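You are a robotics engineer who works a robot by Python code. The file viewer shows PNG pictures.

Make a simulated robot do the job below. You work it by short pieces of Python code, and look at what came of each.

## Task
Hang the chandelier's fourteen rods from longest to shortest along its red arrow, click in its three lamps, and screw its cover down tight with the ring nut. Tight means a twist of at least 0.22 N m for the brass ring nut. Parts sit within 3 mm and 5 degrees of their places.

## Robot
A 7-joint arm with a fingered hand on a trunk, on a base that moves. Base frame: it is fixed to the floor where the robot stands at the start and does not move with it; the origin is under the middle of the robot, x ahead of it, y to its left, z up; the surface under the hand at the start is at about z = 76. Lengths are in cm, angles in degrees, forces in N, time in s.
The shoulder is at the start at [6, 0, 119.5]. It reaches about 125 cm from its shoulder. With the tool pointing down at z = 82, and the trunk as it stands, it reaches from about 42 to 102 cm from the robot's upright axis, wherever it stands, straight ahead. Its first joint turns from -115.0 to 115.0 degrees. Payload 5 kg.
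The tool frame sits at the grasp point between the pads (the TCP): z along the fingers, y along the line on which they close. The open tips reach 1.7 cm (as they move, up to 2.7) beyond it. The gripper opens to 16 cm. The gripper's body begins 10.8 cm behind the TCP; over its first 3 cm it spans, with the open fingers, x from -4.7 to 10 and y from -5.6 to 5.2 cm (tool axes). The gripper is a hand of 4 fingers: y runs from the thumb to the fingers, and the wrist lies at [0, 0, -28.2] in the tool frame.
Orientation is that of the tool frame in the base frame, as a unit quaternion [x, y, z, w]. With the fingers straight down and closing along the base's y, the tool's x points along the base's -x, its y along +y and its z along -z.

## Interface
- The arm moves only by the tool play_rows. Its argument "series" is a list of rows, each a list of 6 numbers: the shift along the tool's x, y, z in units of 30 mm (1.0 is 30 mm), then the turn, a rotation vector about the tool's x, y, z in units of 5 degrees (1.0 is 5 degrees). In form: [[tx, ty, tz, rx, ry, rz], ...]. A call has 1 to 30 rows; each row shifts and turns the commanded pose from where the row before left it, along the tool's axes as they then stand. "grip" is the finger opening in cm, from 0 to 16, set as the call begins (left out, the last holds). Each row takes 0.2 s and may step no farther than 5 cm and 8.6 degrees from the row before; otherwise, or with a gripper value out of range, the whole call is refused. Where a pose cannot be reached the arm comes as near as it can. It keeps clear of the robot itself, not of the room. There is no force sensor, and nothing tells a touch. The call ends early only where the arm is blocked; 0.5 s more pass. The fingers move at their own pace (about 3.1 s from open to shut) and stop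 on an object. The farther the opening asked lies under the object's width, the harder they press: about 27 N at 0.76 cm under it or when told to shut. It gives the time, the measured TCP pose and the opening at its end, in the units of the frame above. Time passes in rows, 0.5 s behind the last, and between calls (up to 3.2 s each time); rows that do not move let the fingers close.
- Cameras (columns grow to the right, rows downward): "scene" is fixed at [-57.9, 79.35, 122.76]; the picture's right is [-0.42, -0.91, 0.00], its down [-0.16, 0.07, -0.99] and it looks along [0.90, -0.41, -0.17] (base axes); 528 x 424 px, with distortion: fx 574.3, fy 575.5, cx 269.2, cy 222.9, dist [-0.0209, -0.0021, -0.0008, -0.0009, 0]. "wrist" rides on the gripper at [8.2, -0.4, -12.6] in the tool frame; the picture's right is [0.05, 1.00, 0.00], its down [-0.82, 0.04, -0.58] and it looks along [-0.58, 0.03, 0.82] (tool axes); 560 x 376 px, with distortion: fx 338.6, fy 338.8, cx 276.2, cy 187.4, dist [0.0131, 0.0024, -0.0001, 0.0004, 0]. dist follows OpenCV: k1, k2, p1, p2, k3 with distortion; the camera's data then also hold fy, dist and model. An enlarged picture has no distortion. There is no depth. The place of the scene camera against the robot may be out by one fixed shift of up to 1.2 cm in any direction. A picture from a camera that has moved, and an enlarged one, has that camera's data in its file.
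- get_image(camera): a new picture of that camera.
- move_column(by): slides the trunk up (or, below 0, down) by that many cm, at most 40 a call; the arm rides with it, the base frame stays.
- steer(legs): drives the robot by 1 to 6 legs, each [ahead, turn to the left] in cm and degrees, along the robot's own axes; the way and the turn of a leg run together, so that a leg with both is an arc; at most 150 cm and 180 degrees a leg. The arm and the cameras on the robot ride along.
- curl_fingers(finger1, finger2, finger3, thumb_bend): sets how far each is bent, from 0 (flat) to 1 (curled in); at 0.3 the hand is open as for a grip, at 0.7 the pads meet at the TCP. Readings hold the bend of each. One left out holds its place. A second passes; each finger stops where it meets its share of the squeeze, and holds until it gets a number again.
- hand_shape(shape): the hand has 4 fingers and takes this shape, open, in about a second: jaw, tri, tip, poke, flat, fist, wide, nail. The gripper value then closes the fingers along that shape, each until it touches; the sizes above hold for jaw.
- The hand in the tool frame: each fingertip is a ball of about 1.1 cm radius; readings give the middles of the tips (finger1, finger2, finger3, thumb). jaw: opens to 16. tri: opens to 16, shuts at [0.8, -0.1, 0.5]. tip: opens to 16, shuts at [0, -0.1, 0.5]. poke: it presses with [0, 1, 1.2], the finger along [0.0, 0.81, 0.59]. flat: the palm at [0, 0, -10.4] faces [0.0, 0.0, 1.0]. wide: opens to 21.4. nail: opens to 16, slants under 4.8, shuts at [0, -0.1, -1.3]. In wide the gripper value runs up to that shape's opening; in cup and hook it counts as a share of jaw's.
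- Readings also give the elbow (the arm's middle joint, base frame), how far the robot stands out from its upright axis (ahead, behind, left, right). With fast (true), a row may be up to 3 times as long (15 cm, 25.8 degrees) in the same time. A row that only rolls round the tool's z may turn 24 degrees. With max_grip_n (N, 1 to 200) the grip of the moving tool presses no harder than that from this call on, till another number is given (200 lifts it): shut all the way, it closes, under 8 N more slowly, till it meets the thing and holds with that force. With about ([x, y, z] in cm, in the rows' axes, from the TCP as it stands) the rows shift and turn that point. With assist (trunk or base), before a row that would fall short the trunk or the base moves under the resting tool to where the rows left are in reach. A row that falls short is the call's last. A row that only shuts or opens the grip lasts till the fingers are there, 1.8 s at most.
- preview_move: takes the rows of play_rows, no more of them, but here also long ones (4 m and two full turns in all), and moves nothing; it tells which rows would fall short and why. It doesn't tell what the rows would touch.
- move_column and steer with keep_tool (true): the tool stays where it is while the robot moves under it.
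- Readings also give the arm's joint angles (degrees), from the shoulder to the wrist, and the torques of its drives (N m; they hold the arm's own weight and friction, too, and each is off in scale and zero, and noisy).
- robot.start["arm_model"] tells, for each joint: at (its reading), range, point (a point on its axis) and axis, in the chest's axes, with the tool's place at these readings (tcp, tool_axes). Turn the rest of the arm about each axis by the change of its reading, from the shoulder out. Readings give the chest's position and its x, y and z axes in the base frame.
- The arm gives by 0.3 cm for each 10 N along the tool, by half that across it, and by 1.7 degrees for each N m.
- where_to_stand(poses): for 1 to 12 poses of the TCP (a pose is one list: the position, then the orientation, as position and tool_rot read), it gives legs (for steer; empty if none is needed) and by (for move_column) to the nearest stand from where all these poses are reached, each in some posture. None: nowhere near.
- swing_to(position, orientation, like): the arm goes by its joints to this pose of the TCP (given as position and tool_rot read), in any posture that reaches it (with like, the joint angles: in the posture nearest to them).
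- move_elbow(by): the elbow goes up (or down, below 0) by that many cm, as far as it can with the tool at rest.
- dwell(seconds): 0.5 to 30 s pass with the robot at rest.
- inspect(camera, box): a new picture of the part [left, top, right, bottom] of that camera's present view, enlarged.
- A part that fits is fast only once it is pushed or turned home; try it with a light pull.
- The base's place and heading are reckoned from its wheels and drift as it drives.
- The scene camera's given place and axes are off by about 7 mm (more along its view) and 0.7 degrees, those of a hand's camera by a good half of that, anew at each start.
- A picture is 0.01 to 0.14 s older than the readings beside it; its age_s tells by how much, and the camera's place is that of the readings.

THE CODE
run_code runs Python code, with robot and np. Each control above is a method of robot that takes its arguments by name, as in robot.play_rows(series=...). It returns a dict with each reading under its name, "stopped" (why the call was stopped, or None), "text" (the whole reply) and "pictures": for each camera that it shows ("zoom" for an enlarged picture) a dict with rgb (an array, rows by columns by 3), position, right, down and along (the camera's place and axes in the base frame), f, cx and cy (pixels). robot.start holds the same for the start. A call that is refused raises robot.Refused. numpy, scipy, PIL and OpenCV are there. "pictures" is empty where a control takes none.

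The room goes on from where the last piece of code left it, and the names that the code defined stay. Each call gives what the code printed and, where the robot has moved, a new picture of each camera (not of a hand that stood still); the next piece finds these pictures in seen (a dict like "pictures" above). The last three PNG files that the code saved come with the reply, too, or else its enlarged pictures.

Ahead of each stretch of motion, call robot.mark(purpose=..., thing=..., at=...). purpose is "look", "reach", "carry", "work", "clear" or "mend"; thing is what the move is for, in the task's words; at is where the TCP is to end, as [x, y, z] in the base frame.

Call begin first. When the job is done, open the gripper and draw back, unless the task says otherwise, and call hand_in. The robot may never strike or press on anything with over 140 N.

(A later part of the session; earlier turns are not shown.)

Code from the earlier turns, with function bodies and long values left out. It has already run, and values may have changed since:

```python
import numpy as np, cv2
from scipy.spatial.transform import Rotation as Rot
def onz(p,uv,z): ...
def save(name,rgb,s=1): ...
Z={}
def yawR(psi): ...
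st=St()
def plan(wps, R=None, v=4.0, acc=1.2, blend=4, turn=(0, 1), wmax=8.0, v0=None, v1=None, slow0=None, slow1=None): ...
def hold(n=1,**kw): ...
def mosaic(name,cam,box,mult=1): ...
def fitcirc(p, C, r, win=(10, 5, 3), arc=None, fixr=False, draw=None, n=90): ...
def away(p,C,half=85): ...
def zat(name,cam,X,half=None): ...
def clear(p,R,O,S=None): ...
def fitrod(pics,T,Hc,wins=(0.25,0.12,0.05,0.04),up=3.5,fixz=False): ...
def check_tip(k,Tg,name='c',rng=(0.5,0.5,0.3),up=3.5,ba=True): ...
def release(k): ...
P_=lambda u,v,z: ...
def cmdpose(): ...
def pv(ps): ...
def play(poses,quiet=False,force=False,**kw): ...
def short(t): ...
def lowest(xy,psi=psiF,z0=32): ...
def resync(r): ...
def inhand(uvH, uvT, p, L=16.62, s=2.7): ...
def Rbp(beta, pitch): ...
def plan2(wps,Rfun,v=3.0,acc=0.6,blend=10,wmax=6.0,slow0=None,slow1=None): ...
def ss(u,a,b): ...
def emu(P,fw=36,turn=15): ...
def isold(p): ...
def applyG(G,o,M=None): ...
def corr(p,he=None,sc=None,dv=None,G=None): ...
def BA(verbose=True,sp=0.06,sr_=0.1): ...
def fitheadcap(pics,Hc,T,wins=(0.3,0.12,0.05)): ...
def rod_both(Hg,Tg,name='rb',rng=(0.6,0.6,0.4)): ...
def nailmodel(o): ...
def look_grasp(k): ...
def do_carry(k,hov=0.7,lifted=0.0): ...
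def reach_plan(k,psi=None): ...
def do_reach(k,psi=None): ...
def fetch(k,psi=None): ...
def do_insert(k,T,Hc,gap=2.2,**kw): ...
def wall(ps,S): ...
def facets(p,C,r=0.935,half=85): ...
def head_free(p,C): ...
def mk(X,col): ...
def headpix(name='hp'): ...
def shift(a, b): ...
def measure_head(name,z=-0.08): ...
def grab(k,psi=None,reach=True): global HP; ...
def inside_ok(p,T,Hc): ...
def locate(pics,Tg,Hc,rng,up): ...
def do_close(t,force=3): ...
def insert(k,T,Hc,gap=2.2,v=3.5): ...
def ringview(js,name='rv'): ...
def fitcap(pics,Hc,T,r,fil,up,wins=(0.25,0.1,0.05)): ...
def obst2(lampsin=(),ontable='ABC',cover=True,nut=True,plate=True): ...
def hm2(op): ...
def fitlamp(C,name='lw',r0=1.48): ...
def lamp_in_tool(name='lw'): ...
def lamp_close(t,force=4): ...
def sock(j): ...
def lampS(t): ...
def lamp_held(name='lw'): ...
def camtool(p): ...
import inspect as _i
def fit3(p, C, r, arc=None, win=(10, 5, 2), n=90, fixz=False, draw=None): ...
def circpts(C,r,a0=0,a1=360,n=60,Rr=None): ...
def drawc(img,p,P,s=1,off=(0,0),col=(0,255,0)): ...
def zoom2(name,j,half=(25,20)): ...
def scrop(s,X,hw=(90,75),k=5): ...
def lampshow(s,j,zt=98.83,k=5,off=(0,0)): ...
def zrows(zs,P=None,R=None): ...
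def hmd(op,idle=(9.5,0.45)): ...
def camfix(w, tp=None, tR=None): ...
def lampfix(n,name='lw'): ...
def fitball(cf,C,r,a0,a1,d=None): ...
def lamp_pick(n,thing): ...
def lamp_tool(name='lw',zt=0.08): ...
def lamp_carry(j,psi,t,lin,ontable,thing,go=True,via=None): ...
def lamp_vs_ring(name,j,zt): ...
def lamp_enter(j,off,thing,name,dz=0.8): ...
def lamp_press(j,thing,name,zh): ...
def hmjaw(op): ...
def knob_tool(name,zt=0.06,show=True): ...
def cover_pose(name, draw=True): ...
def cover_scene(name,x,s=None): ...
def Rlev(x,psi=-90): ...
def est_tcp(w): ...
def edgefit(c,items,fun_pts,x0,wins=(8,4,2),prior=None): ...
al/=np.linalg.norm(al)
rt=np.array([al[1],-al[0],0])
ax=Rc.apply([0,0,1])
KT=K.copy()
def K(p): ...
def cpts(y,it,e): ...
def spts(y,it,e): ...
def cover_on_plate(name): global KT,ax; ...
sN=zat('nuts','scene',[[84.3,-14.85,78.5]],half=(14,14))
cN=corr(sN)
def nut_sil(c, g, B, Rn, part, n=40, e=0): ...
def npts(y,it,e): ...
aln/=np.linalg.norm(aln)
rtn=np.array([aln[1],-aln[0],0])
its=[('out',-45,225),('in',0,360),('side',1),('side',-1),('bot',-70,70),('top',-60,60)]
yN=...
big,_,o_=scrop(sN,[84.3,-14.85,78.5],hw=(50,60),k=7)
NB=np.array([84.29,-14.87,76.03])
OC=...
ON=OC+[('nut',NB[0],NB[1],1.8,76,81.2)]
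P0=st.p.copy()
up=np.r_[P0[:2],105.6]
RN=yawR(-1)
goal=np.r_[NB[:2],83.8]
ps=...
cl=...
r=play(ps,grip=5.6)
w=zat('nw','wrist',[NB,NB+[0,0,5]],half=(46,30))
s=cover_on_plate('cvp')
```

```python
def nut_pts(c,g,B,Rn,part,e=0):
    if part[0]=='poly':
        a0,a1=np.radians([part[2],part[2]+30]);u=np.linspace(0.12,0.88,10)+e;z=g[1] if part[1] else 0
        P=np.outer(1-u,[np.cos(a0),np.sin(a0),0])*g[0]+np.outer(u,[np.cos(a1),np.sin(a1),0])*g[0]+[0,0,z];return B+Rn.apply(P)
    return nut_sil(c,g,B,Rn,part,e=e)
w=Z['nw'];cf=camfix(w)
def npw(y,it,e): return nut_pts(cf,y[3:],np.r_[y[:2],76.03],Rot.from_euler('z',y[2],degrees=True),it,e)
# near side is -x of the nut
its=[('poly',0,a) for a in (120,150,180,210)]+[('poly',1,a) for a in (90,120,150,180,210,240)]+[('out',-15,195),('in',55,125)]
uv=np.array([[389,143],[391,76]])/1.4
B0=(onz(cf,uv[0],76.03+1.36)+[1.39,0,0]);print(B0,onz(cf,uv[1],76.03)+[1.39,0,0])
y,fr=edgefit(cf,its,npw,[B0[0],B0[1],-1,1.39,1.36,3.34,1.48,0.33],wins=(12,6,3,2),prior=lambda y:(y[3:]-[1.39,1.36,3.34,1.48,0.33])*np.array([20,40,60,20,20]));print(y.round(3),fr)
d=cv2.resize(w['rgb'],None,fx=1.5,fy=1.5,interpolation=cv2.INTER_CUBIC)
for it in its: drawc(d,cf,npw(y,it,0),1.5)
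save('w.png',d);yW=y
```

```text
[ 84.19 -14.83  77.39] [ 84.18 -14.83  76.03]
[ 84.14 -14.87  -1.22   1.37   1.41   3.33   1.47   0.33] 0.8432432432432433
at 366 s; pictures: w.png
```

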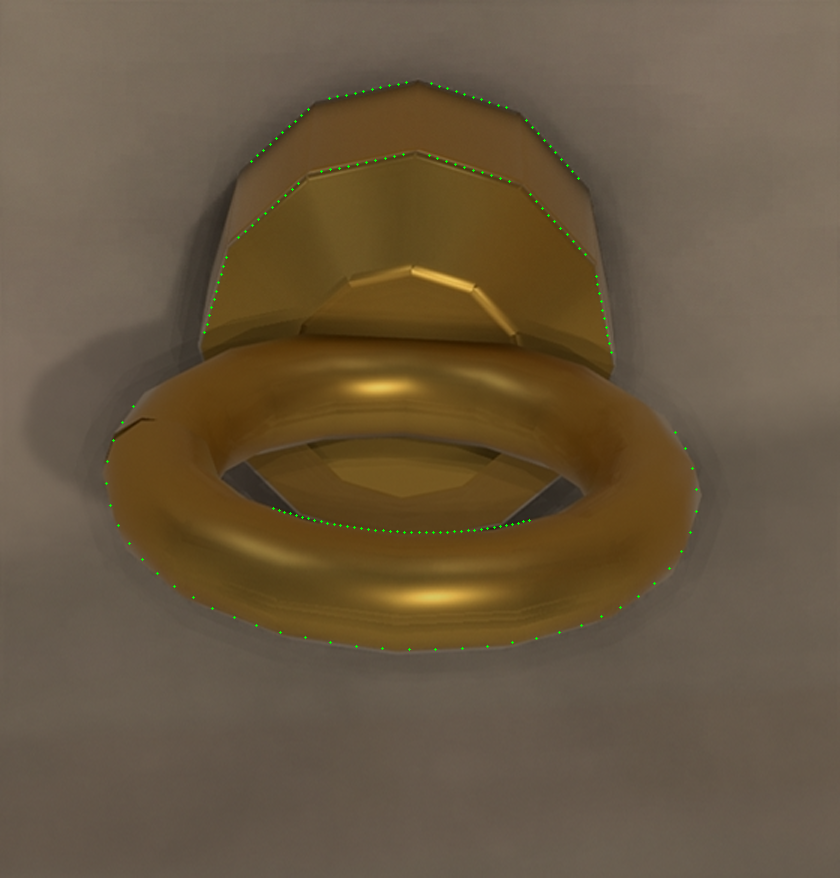

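```python
NG=yW[3:].copy();NB=np.r_[yW[:2],76.03];RN=yawR(-1.2)
g=NB-RN.apply([0.06,0,0]);g[2]=78.3
robot.mark(purpose='reach',thing='ring nut',at=[float(v) for v in g])
r=play(plan([np.r_[g[:2],82.5],g],RN,v=1.6,acc=0.6,blend=0.5,turn=(0,0.3)));print(r['fingertips'])
FLIP=Rot.from_euler('y',180,degrees=True)
def nut_tool(name,x0=None,its=None,wins=(14,7,3,2),prior=None):
    # nut pose in the tool frame: bottom centre (x,y,z), tilts about tool x,y and turn about z, in degrees
    w=mosaic(name,'wrist',[212,110,322,235]);c=camfix(w,np.zeros(3),Rot.identity())
    its=its or [('poly',0,a) for a in (120,150,180,210)]+[('poly',1,a) for a in (120,150,180,210)]+[('out',-5,185),('in',60,120)]
    f=lambda y,it,e: nut_pts(c,NG,y[:3],Rot.from_rotvec(y[3:],degrees=True)*FLIP,it,e)
    y,fr=edgefit(c,its,f,nut_tool.x0 if x0 is None else x0,wins=wins,prior=prior)
    d=cv2.resize(w['rgb'],None,fx=1.3,fy=1.3,interpolation=cv2.INTER_CUBIC)
    for it in its: drawc(d,c,f(y,it,0),1.3)
    print('nut in tool',y.round(3),round(fr,2));nut_tool.x0=y;return y,d
yn,d=nut_tool('n1',[0.06,0,2.27,0,0,0],prior=lambda y:y[3:5]*20);save('w.png',d)
s=zat('ns','scene',[NB+[0,0,2.5]],half=(14,14));save('s.png',scrop(s,NB+[0,0,2.5],hw=(110,80),k=4)[0])
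```

```text
t 367.3 pos [ 84.26 -14.95  78.31] err [ 0.06 -0.08  0.01] roterr [ 0.11 -0.    0.05] yaw -1.1 grip 5.52 stopped None
[[2.93, 12.42, -1.44], [-0.03, 3.81, 0.62], [-3.03, 12.44, -1.54], [-0.05, -3.98, 0.4]]
nut in tool [0.17 0.01 2.23 0.1  0.   0.08] 0.77
at 367 s; pictures: scene, wrist, w.png, s.png
```

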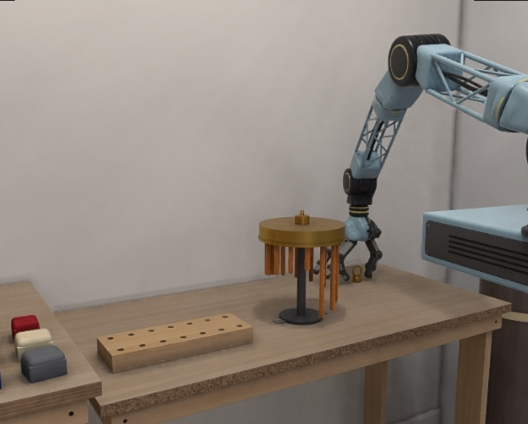

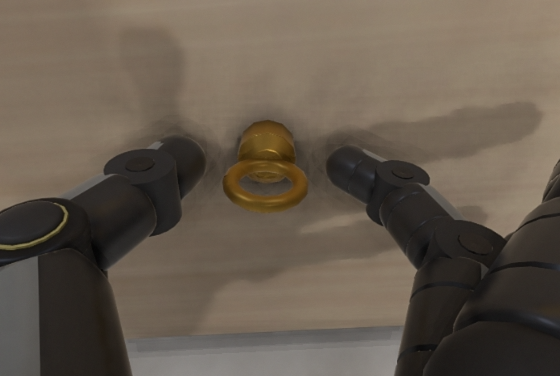

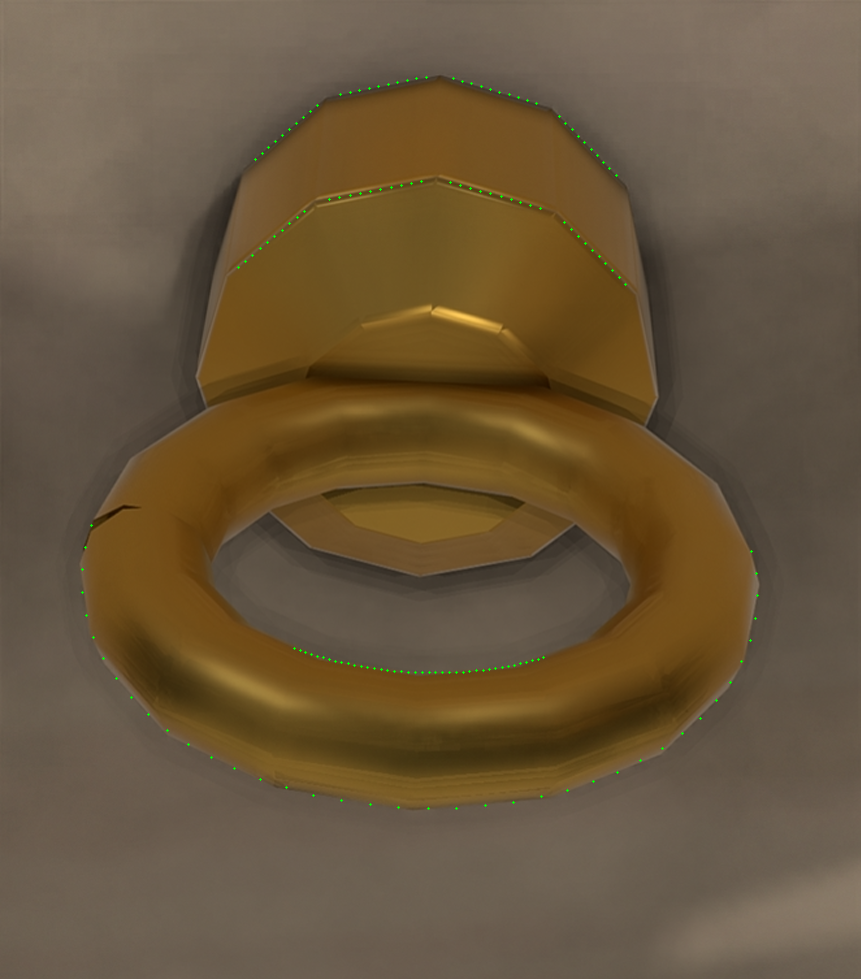

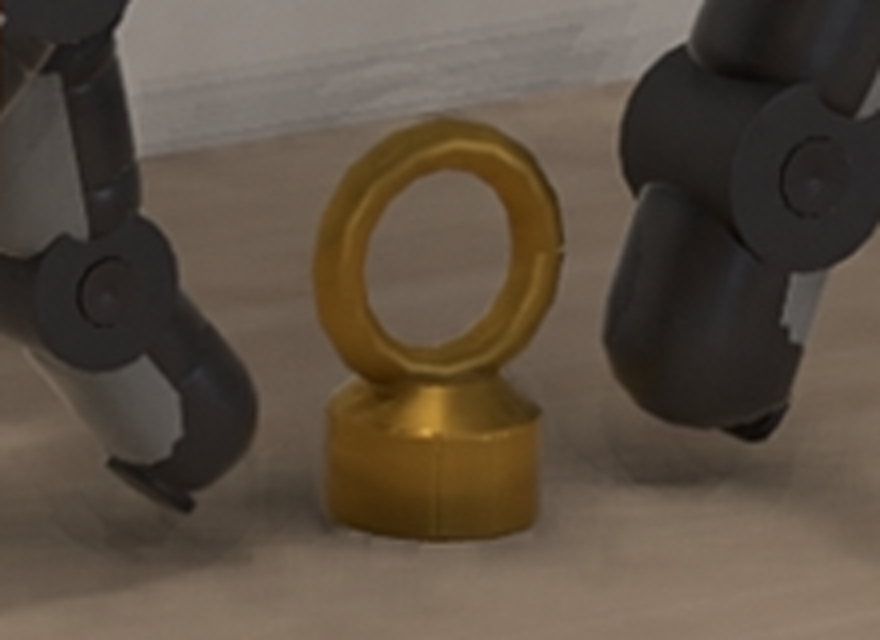

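```python
p1=st.p+st.R.apply([0.11,0.0,0.0])
r=play([(p1,st.R)]*3,grip=0,max_grip_n=4);print(r['fingertips'])
for i in range(3):
    gap=r['fingertips'][1][1]-r['fingertips'][3][1]
    if gap>5.2: print('gap',gap,'waiting');r=hold(2,quiet=True);print(r['fingertips'])
yn,d=nut_tool('n2',[0.06,0,2.23,0,0,0]);save('w.png',d)
s=zat('ns','scene',[NB+[0,0,2.5]],half=(14,14));save('s.png',scrop(s,NB+[0,0,2.5],hw=(110,80),k=4)[0])
```

```text
t 368.4 pos [ 84.1  -15.04  78.37] err [ 0.01 -0.17  0.07] roterr [ 0.11 -0.    0.05] yaw -1.1 grip 3.24 stopped None
[[2.93, 12.42, -1.44], [-0.03, 2.57, 0.6], [-3.03, 12.44, -1.54], [0.02, -2.85, 0.43]]
gap 5.42 waiting
[[2.98, 10.98, -0.42], [0.04, 2.32, 0.59], [-3.08, 11.03, -0.41], [-0.04, -2.37, 0.4]]
nut in tool [0.06 0.07 2.23 2.   0.56 0.34] 0.69
at 370 s; pictures: scene, wrist, w.png, s.png
```

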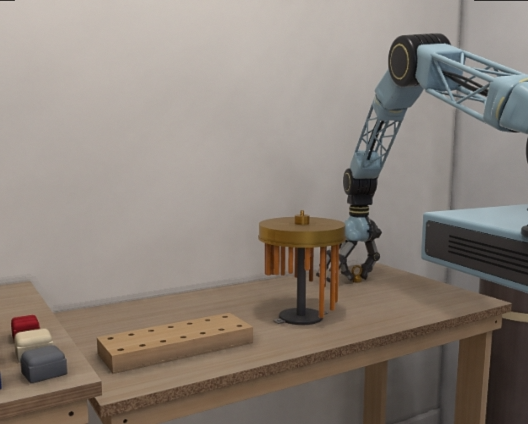

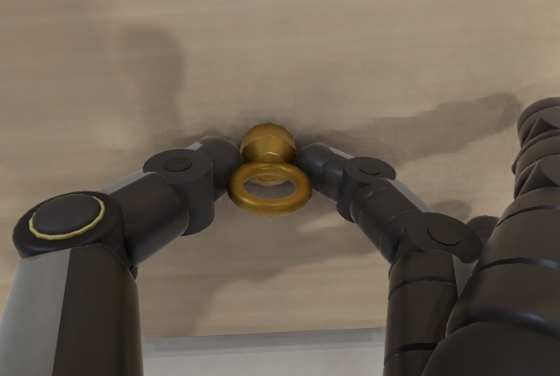

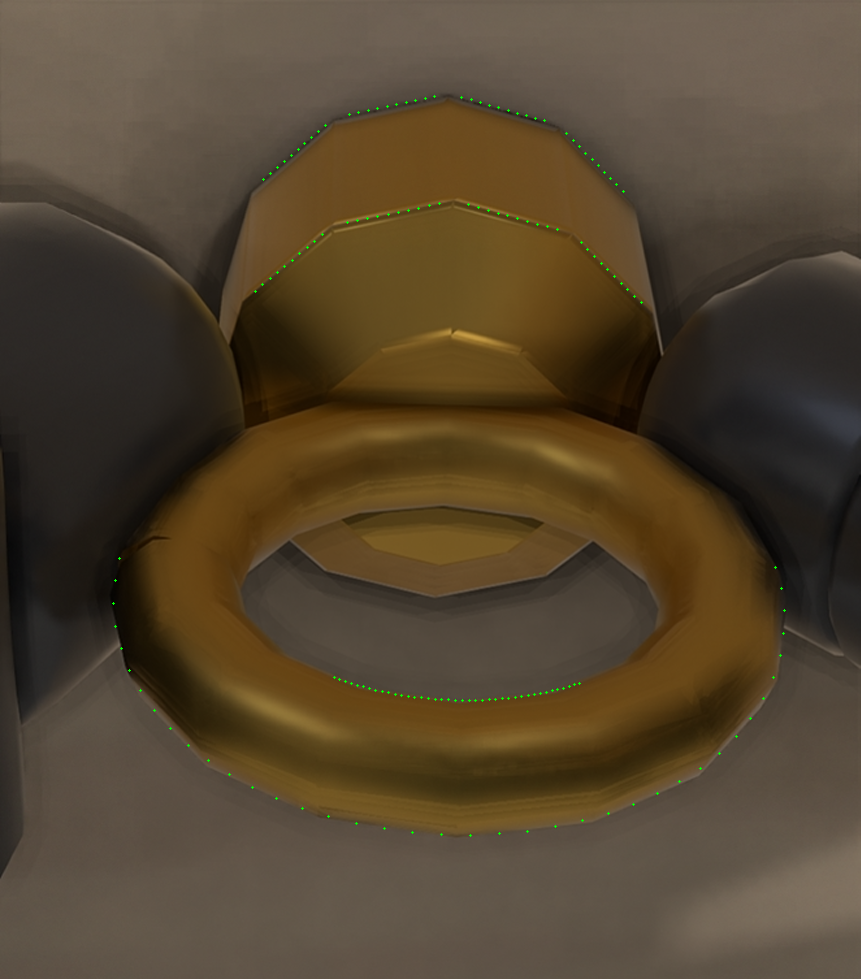

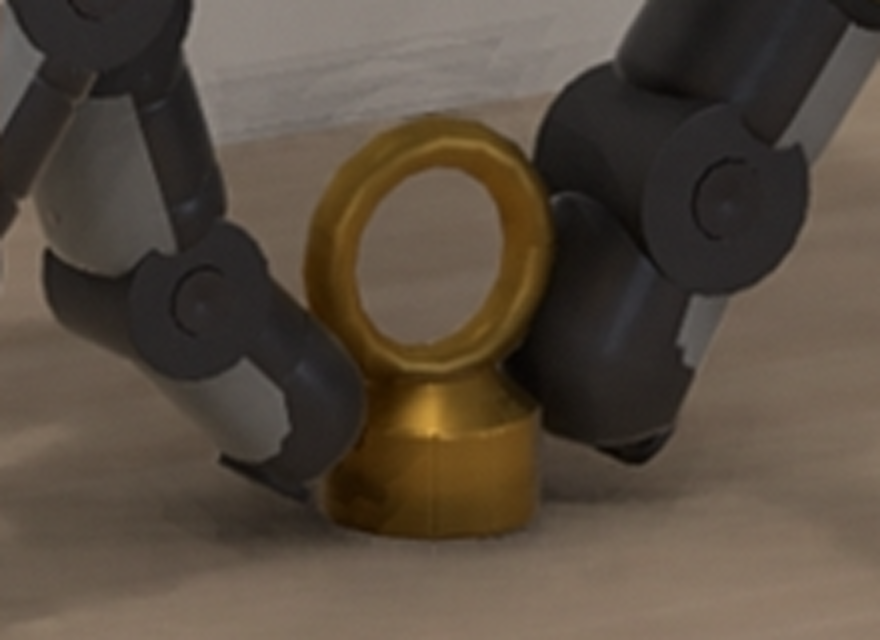

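```python
robot.mark(purpose='carry',thing='ring nut',at=[62.3,16.1,104.5])
z0=st.p[2];r=play(zrows([z0+0.12,z0+0.4,z0+0.8,z0+1.2]));print(r['fingertips'])
yn,d=nut_tool('n3');save('w.png',d)
s=zat('ns','scene',[NB+[0,0,3.5]],half=(14,14));save('s.png',scrop(s,NB+[0,0,3.5],hw=(110,80),k=4)[0])
```

```text
t 370.8 pos [ 84.08 -14.92  79.45] err [-0.01 -0.05 -0.05] roterr [ 0.11 -0.    0.05] yaw -1.1 grip 2.32 stopped None
[[2.95, 10.52, 0.03], [0.04, 2.32, 0.59], [-3.1, 10.54, -0.04], [-0.04, -2.37, 0.4]]
nut in tool [ 0.07  0.04  2.18  2.58 -0.07  0.11] 0.72
at 371 s; pictures: scene, wrist, w.png, s.png
```

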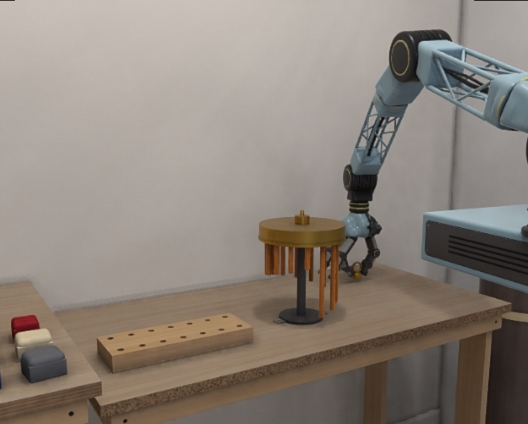

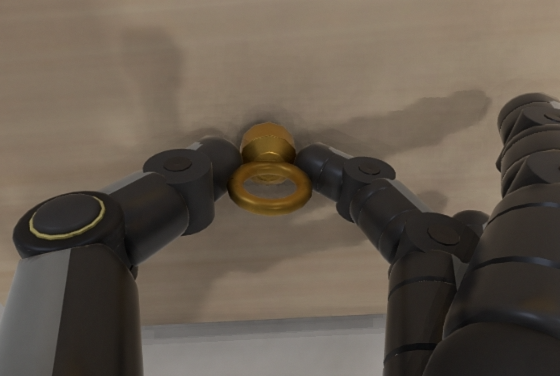

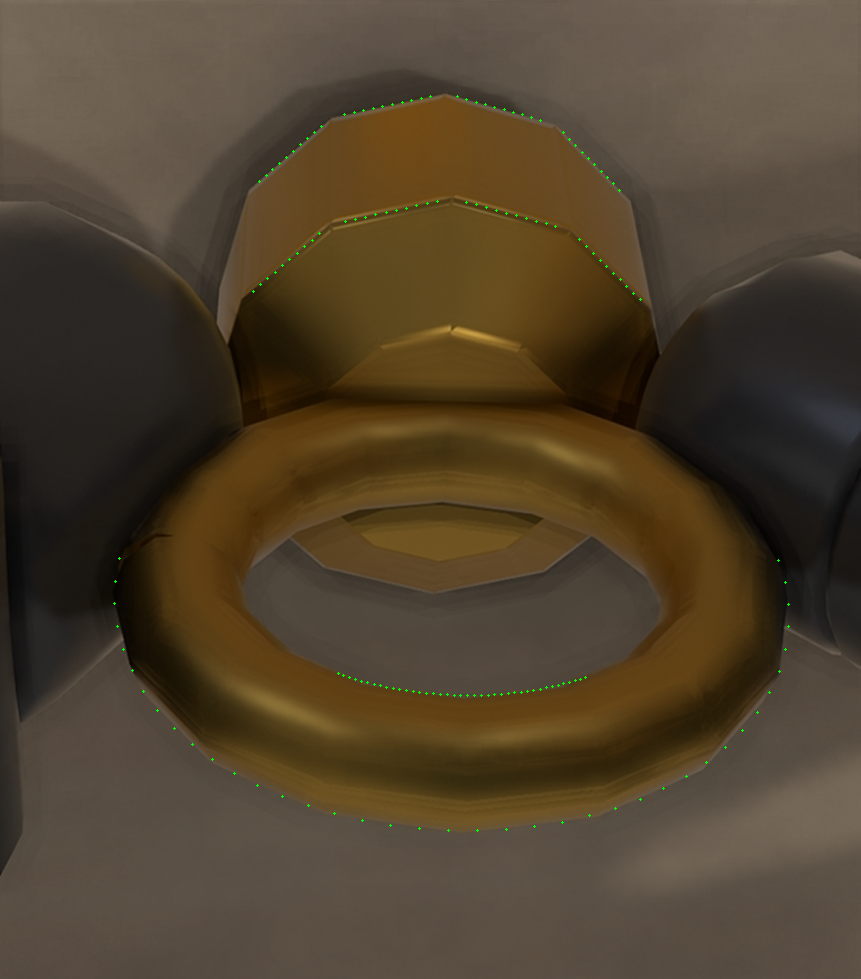

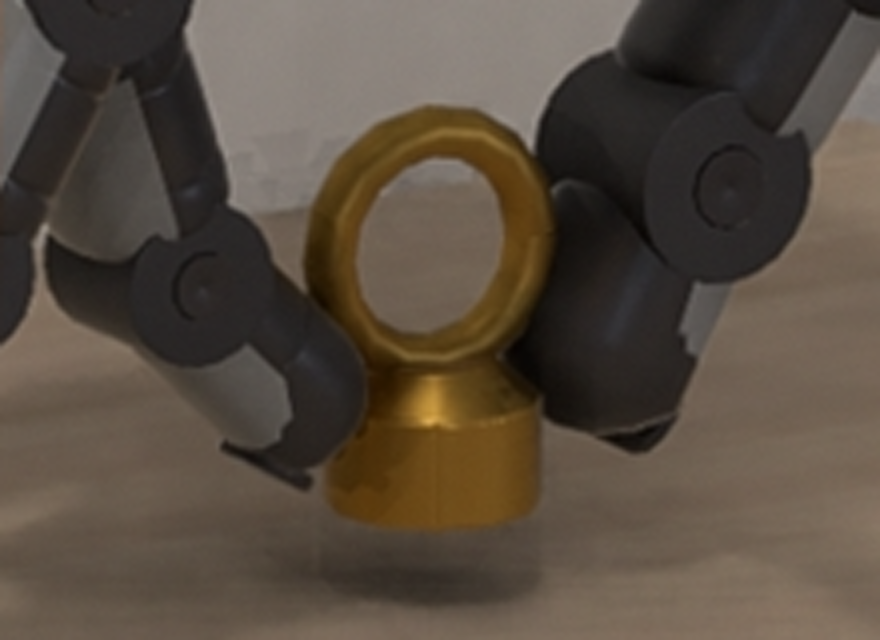

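```python
print([(j['range']) for j in robot.start['arm_model']['joints']] if 'joints' in robot.start['arm_model'] else robot.start['arm_model'])
def nut_R(yn,psi): return yawR(psi)*Rot.from_rotvec([yn[3],yn[4],0],degrees=True).inv()
Rg=nut_R(yn,80);goal=np.array([62.3,16.1,103.15])-Rg.apply(yn[:3]);P0=st.p.copy()
ps=plan([np.r_[P0[:2],92],np.r_[74,-1,107.5],np.r_[goal[:2],108],goal],Rg,v=3.4,acc=0.7,blend=4.5,turn=(0.05,0.8),wmax=7,slow1=(1.6,0.7))
SN=np.vstack([hm2(2.4),[[1.0*np.cos(a),1.0*np.sin(a),1.8,0.4] for a in np.arange(0,6.28,0.5)]])
print(len(ps),[(round(float(clear(p,R,OC,SN)[0]),1),clear(p,R,OC,SN)[1]) for p,R in ps]);print(pv(ps)[:600])
```

```text
{'at': [18.58, 22.18, 11.12, 89.67, -4.42, 68.56, -96.64], 'range': [[-112.0, 112.0], [-18.0, 155.0], [-147.0, 147.0], [2.0, 147.0], [-164.0, 164.0], [-115.0, 115.0], [-172.0, 172.0]], 'point': [[5.99, 0.0, -9.99], [5.99, 0.0, 0.01], [11.35, -1.8, 13.88], [27.83, -6.47, 44.64], [42.99, -8.57, 43.26], [71.97, -11.93, 31.83], [71.98, -11.92, 24.83]], 'axis': [[0.0001, 0.0, -1.0], [0.3186, 0.9479, 0.0], [0.3577, -0.1203, 0.926], [0.1433, 0.987, 0.0728], [0.9248, -0.1074, -0.365], [0.1158, 0.9933, 0.0011], [0.0007, 0.001, -1.0]], 'slides': [False, False, False, False, False, False, False], 'tcp': [71.99, -11.9, 3.66], 'tool_axes': [[-1.0, 0.0001, -0.0007], [0.0001, 1.0, 0.001], [0.0007, 0.001, -1.0]]}
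23 [(16.3, 'rod5'), (16.2, 'rod5'), (16.1, 'rod5'), (15.7, 'rod5'), (14.4, 'plate'), (12.2, 'plate'), (9.6, 'plate'), (7.6, 'plate'), (5.8, 'cover'), (3.9, 'cover'), (3.8, 'cover'), (4.4, 'cover'), (5.6, 'cover'), (6.4, 'cover'), (6.0, 'knob'), (5.4, 'stud'), (5.4, 'knob'), (3.8, 'stud'), (2.8, 'stud'), (2.1, 'stud'), (1.6, 'stud'), (0.9, 'stud'), (0.5, 'stud')]
every row is in reach
at 371 s; pictures: scene, wrist
```

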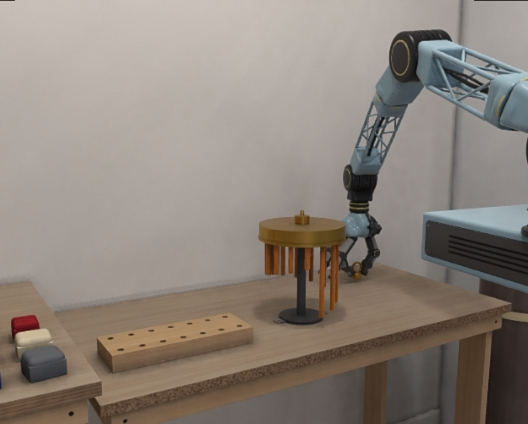

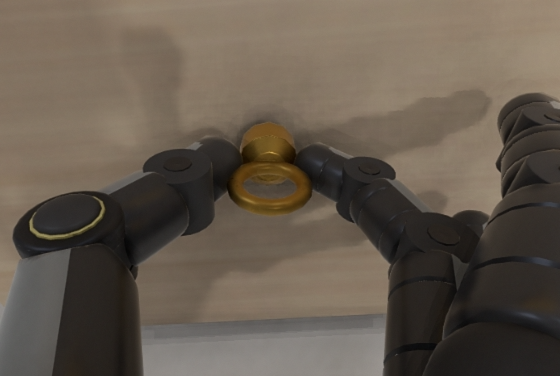

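```python
r=play(ps);print(r['fingertips'],r['joint angles'],r['joint torques'],r["joints allow a turn about the tool's z of"])
yn,d=nut_tool('n4');save('w.png',d)
def nscene(name,k=5):
    s=zat(name,'scene',[[62.3,16.1,104]],half=(14,14));return s,scrop(s,[62.3,16.1,104.3],hw=(100,110),k=k)
s,(big,c_,o_)=nscene('n4s',4);save('s.png',big)
w=mosaic('n4k','wrist',[205,70,330,200]);save('w2.png',w['rgb'])
```

```text
t 375.8 pos [ 62.43  15.99 105.39] err [-0.02 -0.16  0.07] roterr [-0.23  0.11 -0.13] yaw 79.9 grip 2.31 stopped None
[[2.95, 10.52, 0.03], [0.04, 2.32, 0.59], [-3.1, 10.54, -0.04], [-0.04, -2.37, 0.4]] [-7.0, 27.8, 15.1, 106.5, -7.7, 49.3, -144.0] [0.63, -34.58, 2.98, -16.71, 0.49, 0.4, 0.17] [360.0, -70.0]
nut in tool [ 0.1   0.04  2.09  2.22 -0.51  0.6 ] 0.71
at 376 s; pictures: scene, wrist, w.png, s.png, w2.png
```

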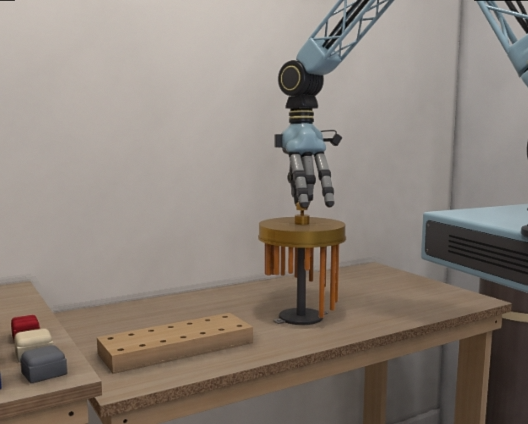

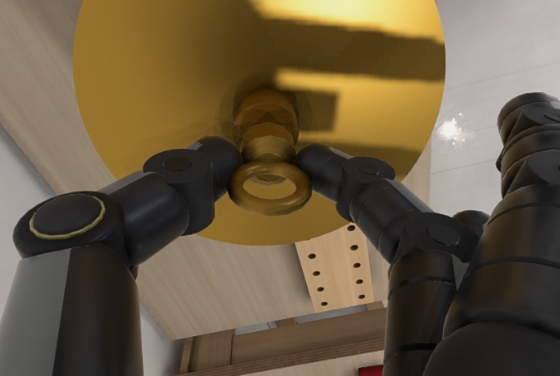

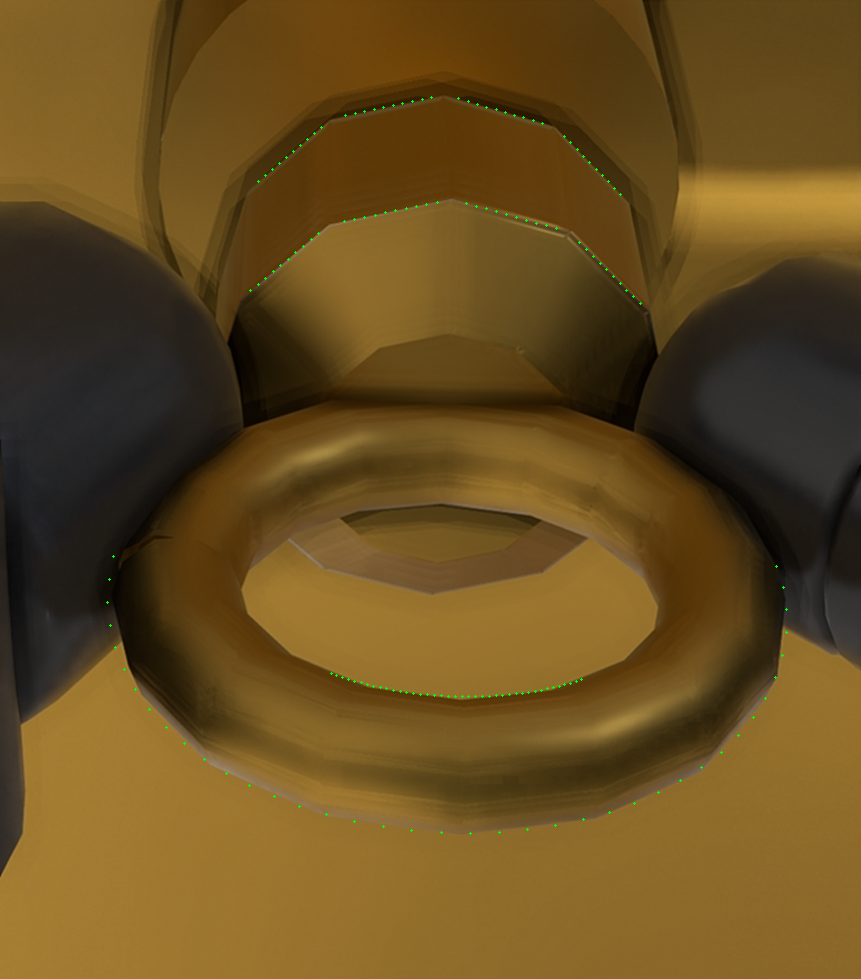

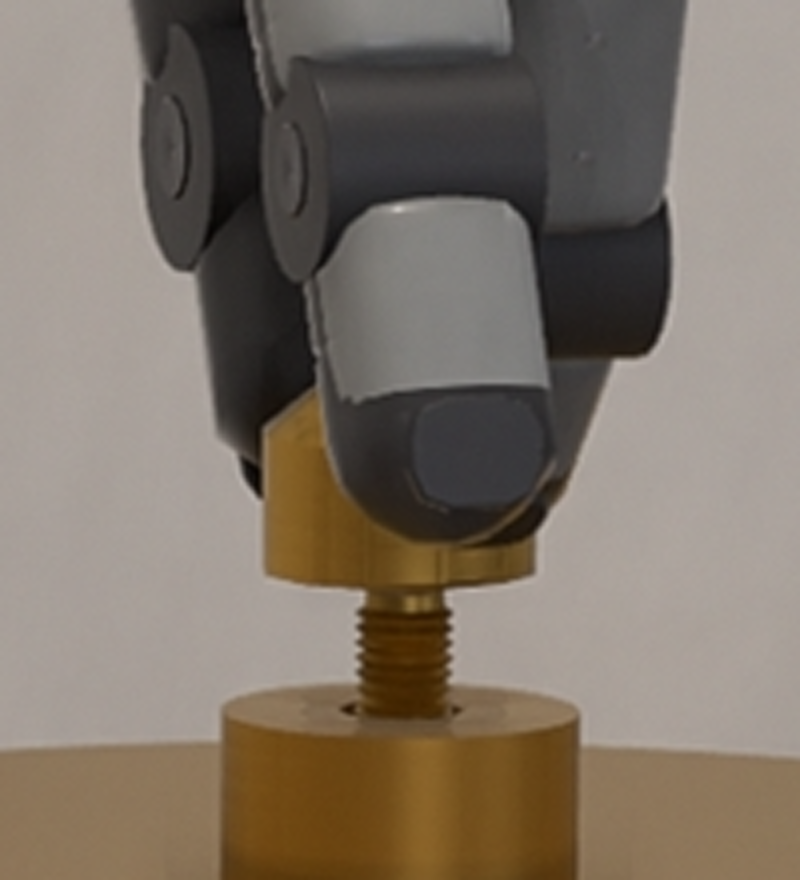

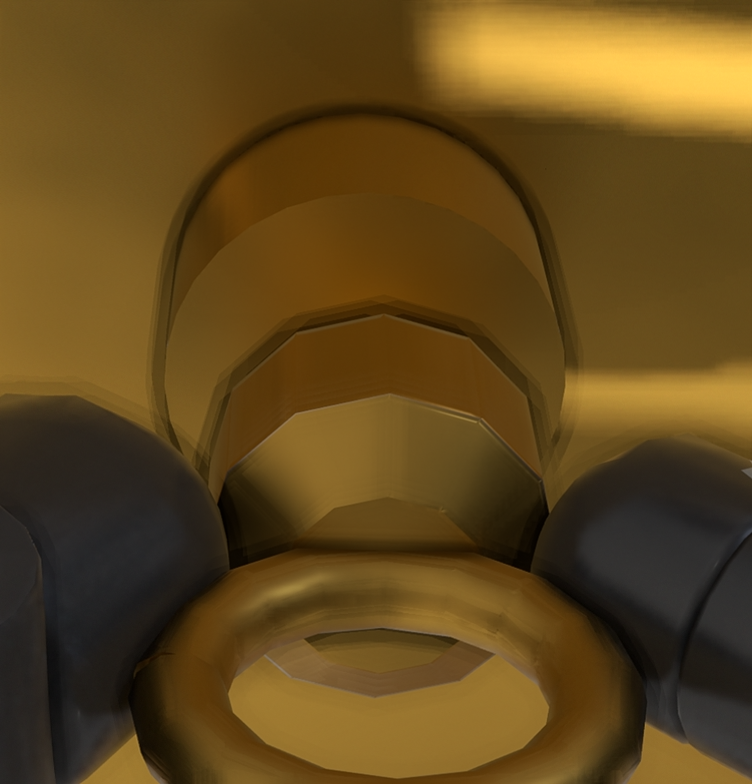

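```python
yn=np.array([0.07,0.04,2.18,2.5,-0.1,0.1]);nut_tool.x0=yn.copy()
def knob_fit(name):
    w=Z[name];cf=camfix(w);d=w['rgb'].copy();C=np.array([62.4,16.1,101.6]);aw=away(cf,C,100)
    k=fitcirc(cf,C,1.788,win=(25,8,3,2),arc=(aw[0]+180,aw[1]+180),draw=d);k2=fitcirc(cf,k[0],1.788,win=(4,2),arc=(aw[0]+180,aw[1]+180),fixr=True)
    print('knob',k,k2);return k2[0],d
kc,d=knob_fit('n4k');save('w.png',d)
nb=st.p+st.R.apply(yn[:3]);stud_c=kc-[0.1,0,0];print('nut bottom',nb,'stud',stud_c,'off right/along',(nb-stud_c)@rt,(nb-stud_c)@al)
big=big.copy();Rn=st.R*Rot.from_rotvec(yn[3:],degrees=True)*FLIP
drawc(big,c_,circpts(nb,1.37,Rr=Rn),4,o_);drawc(big,c_,circpts([62.3,16.1,102.78],0.42),4,o_,(255,0,0));drawc(big,c_,circpts([62.4,16.1,101.6],1.788),4,o_,(255,0,0));save('s.png',big)
```

```text
knob (array([ 62.37,  16.14, 101.6 ]), np.float64(1.7888220533275565), 0.24425129253058284, 0.9888888888888889) (array([ 62.37,  16.14, 101.6 ]), 1.788, 0.2162087842742152, 0.9888888888888889)
nut bottom [ 62.31  16.1  103.15] stud [ 62.27  16.14 101.6 ] off right/along 0.012059731218483487 0.0511572550092402
at 376 s; pictures: w.png, s.png
```

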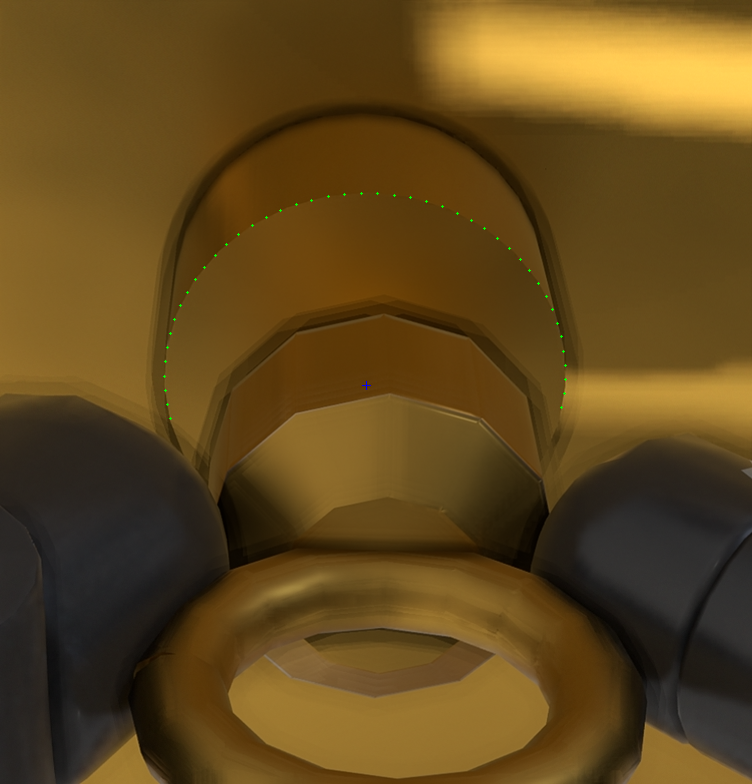

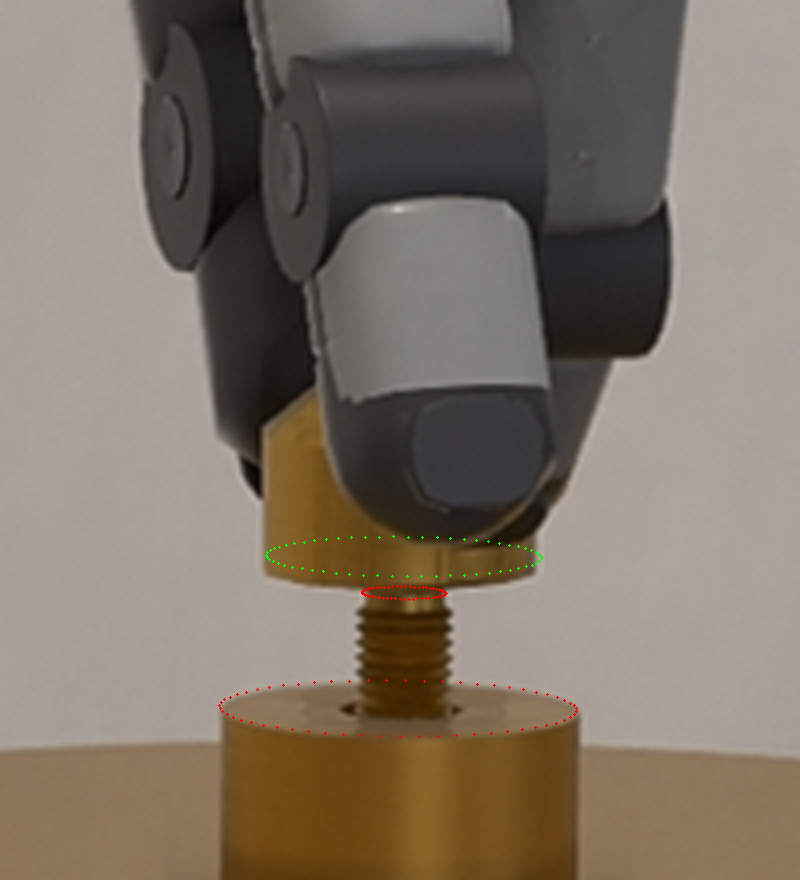

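```python
yn=np.array([0.015,0.04,2.28,2.5,-0.1,0.1])
p1=st.p+0.05*rt-0.03*al
r=play([(p1-[0,0,dz],st.R) for dz in (0.03,0.14,0.3,0.46,0.6)]);print(r['fingertips'],r['joint torques'])
def nut_scene(name,z0=None,show=True):
    # height and side offset of the nut's lower edge in the scene view
    s,(big,c_,o_)=nscene(name,4);z0=z0 or (st.p+st.R.apply(yn[:3]))[2]
    def pp(y,it,e):
        C=np.array([62.3,16.1,y[1]])+y[0]*rt
        if it==0: th=np.radians(np.linspace(200,340,40))+e;return C+1.35*(np.outer(np.cos(th),rt)+np.outer(np.sin(th),al))
        return C+it*1.35*rt+np.outer(np.linspace(0.1,0.6,10)+e,[0,0,1])
    y,fr=edgefit(c_,[0,1,-1],pp,[0,z0],wins=(4,2,2));print('nut bottom: right, z',y.round(3),round(fr,2),'by command',round(z0,2))
    for it in (0,1,-1): drawc(big,c_,pp(y,it,0)[::3],4,o_)
    return y,big
y,big=nut_scene('n5s');save('s.png',big)
y2,d=nut_tool('n5');save('w.png',d)
```

```text
t 377.0 pos [ 62.45  16.   104.8 ] err [ 0.05 -0.12  0.08] roterr [-0.23  0.11 -0.13] yaw 79.9 grip 2.31 stopped None
[[2.95, 10.52, 0.03], [0.04, 2.32, 0.59], [-3.1, 10.54, -0.04], [-0.04, -2.37, 0.4]] [-0.38, -34.3, 1.46, -16.0, 0.76, 0.43, 0.04]
nut bottom: right, z [ -0.01 102.43] 0.87 by command 102.45
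nut in tool [ 0.1   0.04  2.09  2.19 -0.53  0.63] 0.72
at 377 s; pictures: scene, wrist, s.png, w.png
```

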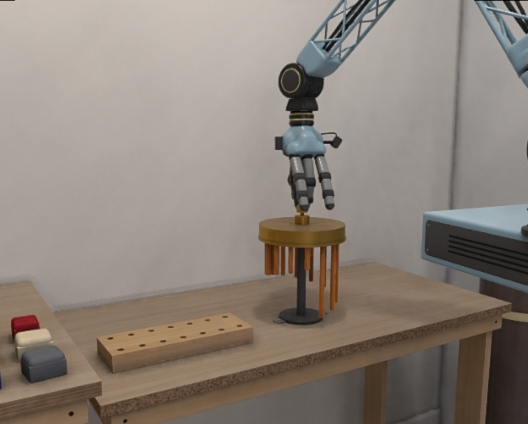

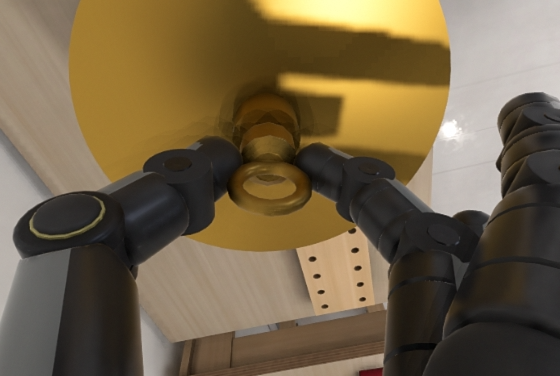

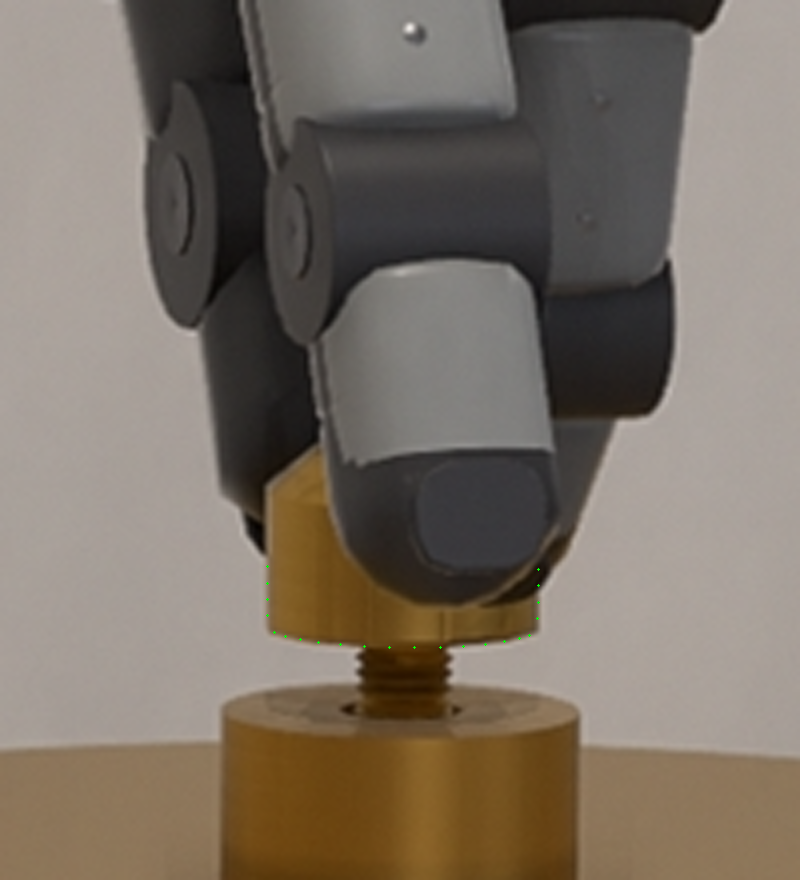

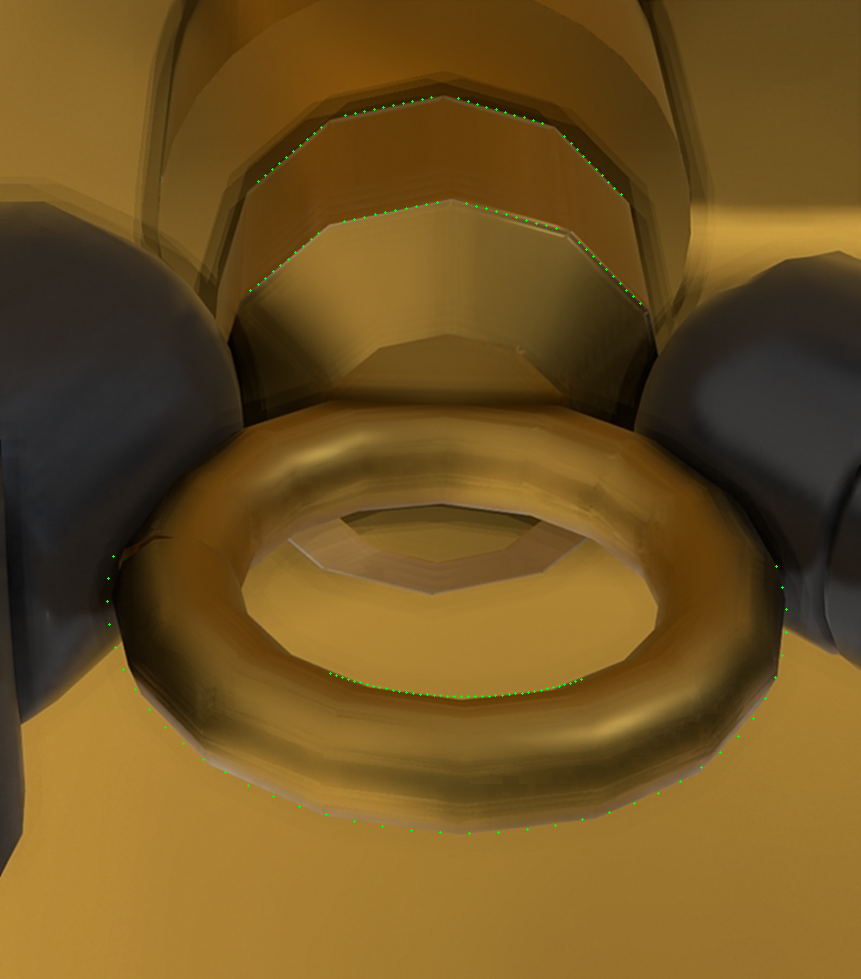

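```python
p1=st.p.copy()
r=play([(p1-[0,0,dz],st.R) for dz in (0.12,0.26,0.39,0.5)]);print(r['fingertips'],r['joint torques'])
y,big=nut_scene('n6s');save('s.png',big)
y2,d=nut_tool('n6');save('w.png',d)
```

```text
t 377.9 pos [ 62.27  16.04 104.51] err [-0.13 -0.08  0.29] roterr [-0.23  0.11 -0.13] yaw 79.9 grip 2.31 stopped None
[[2.95, 10.52, 0.03], [0.04, 2.32, 0.59], [-3.1, 10.54, -0.04], [-0.04, -2.37, 0.4]] [0.19, -31.75, 2.19, -16.38, 0.8, -0.16, 0.21]
nut bottom: right, z [  0.02 102.02] 0.5 by command 101.95
nut in tool [ 0.09  0.07  2.06  2.54 -0.68  0.6 ] 0.75
at 378 s; pictures: scene, wrist, s.png, w.png
```

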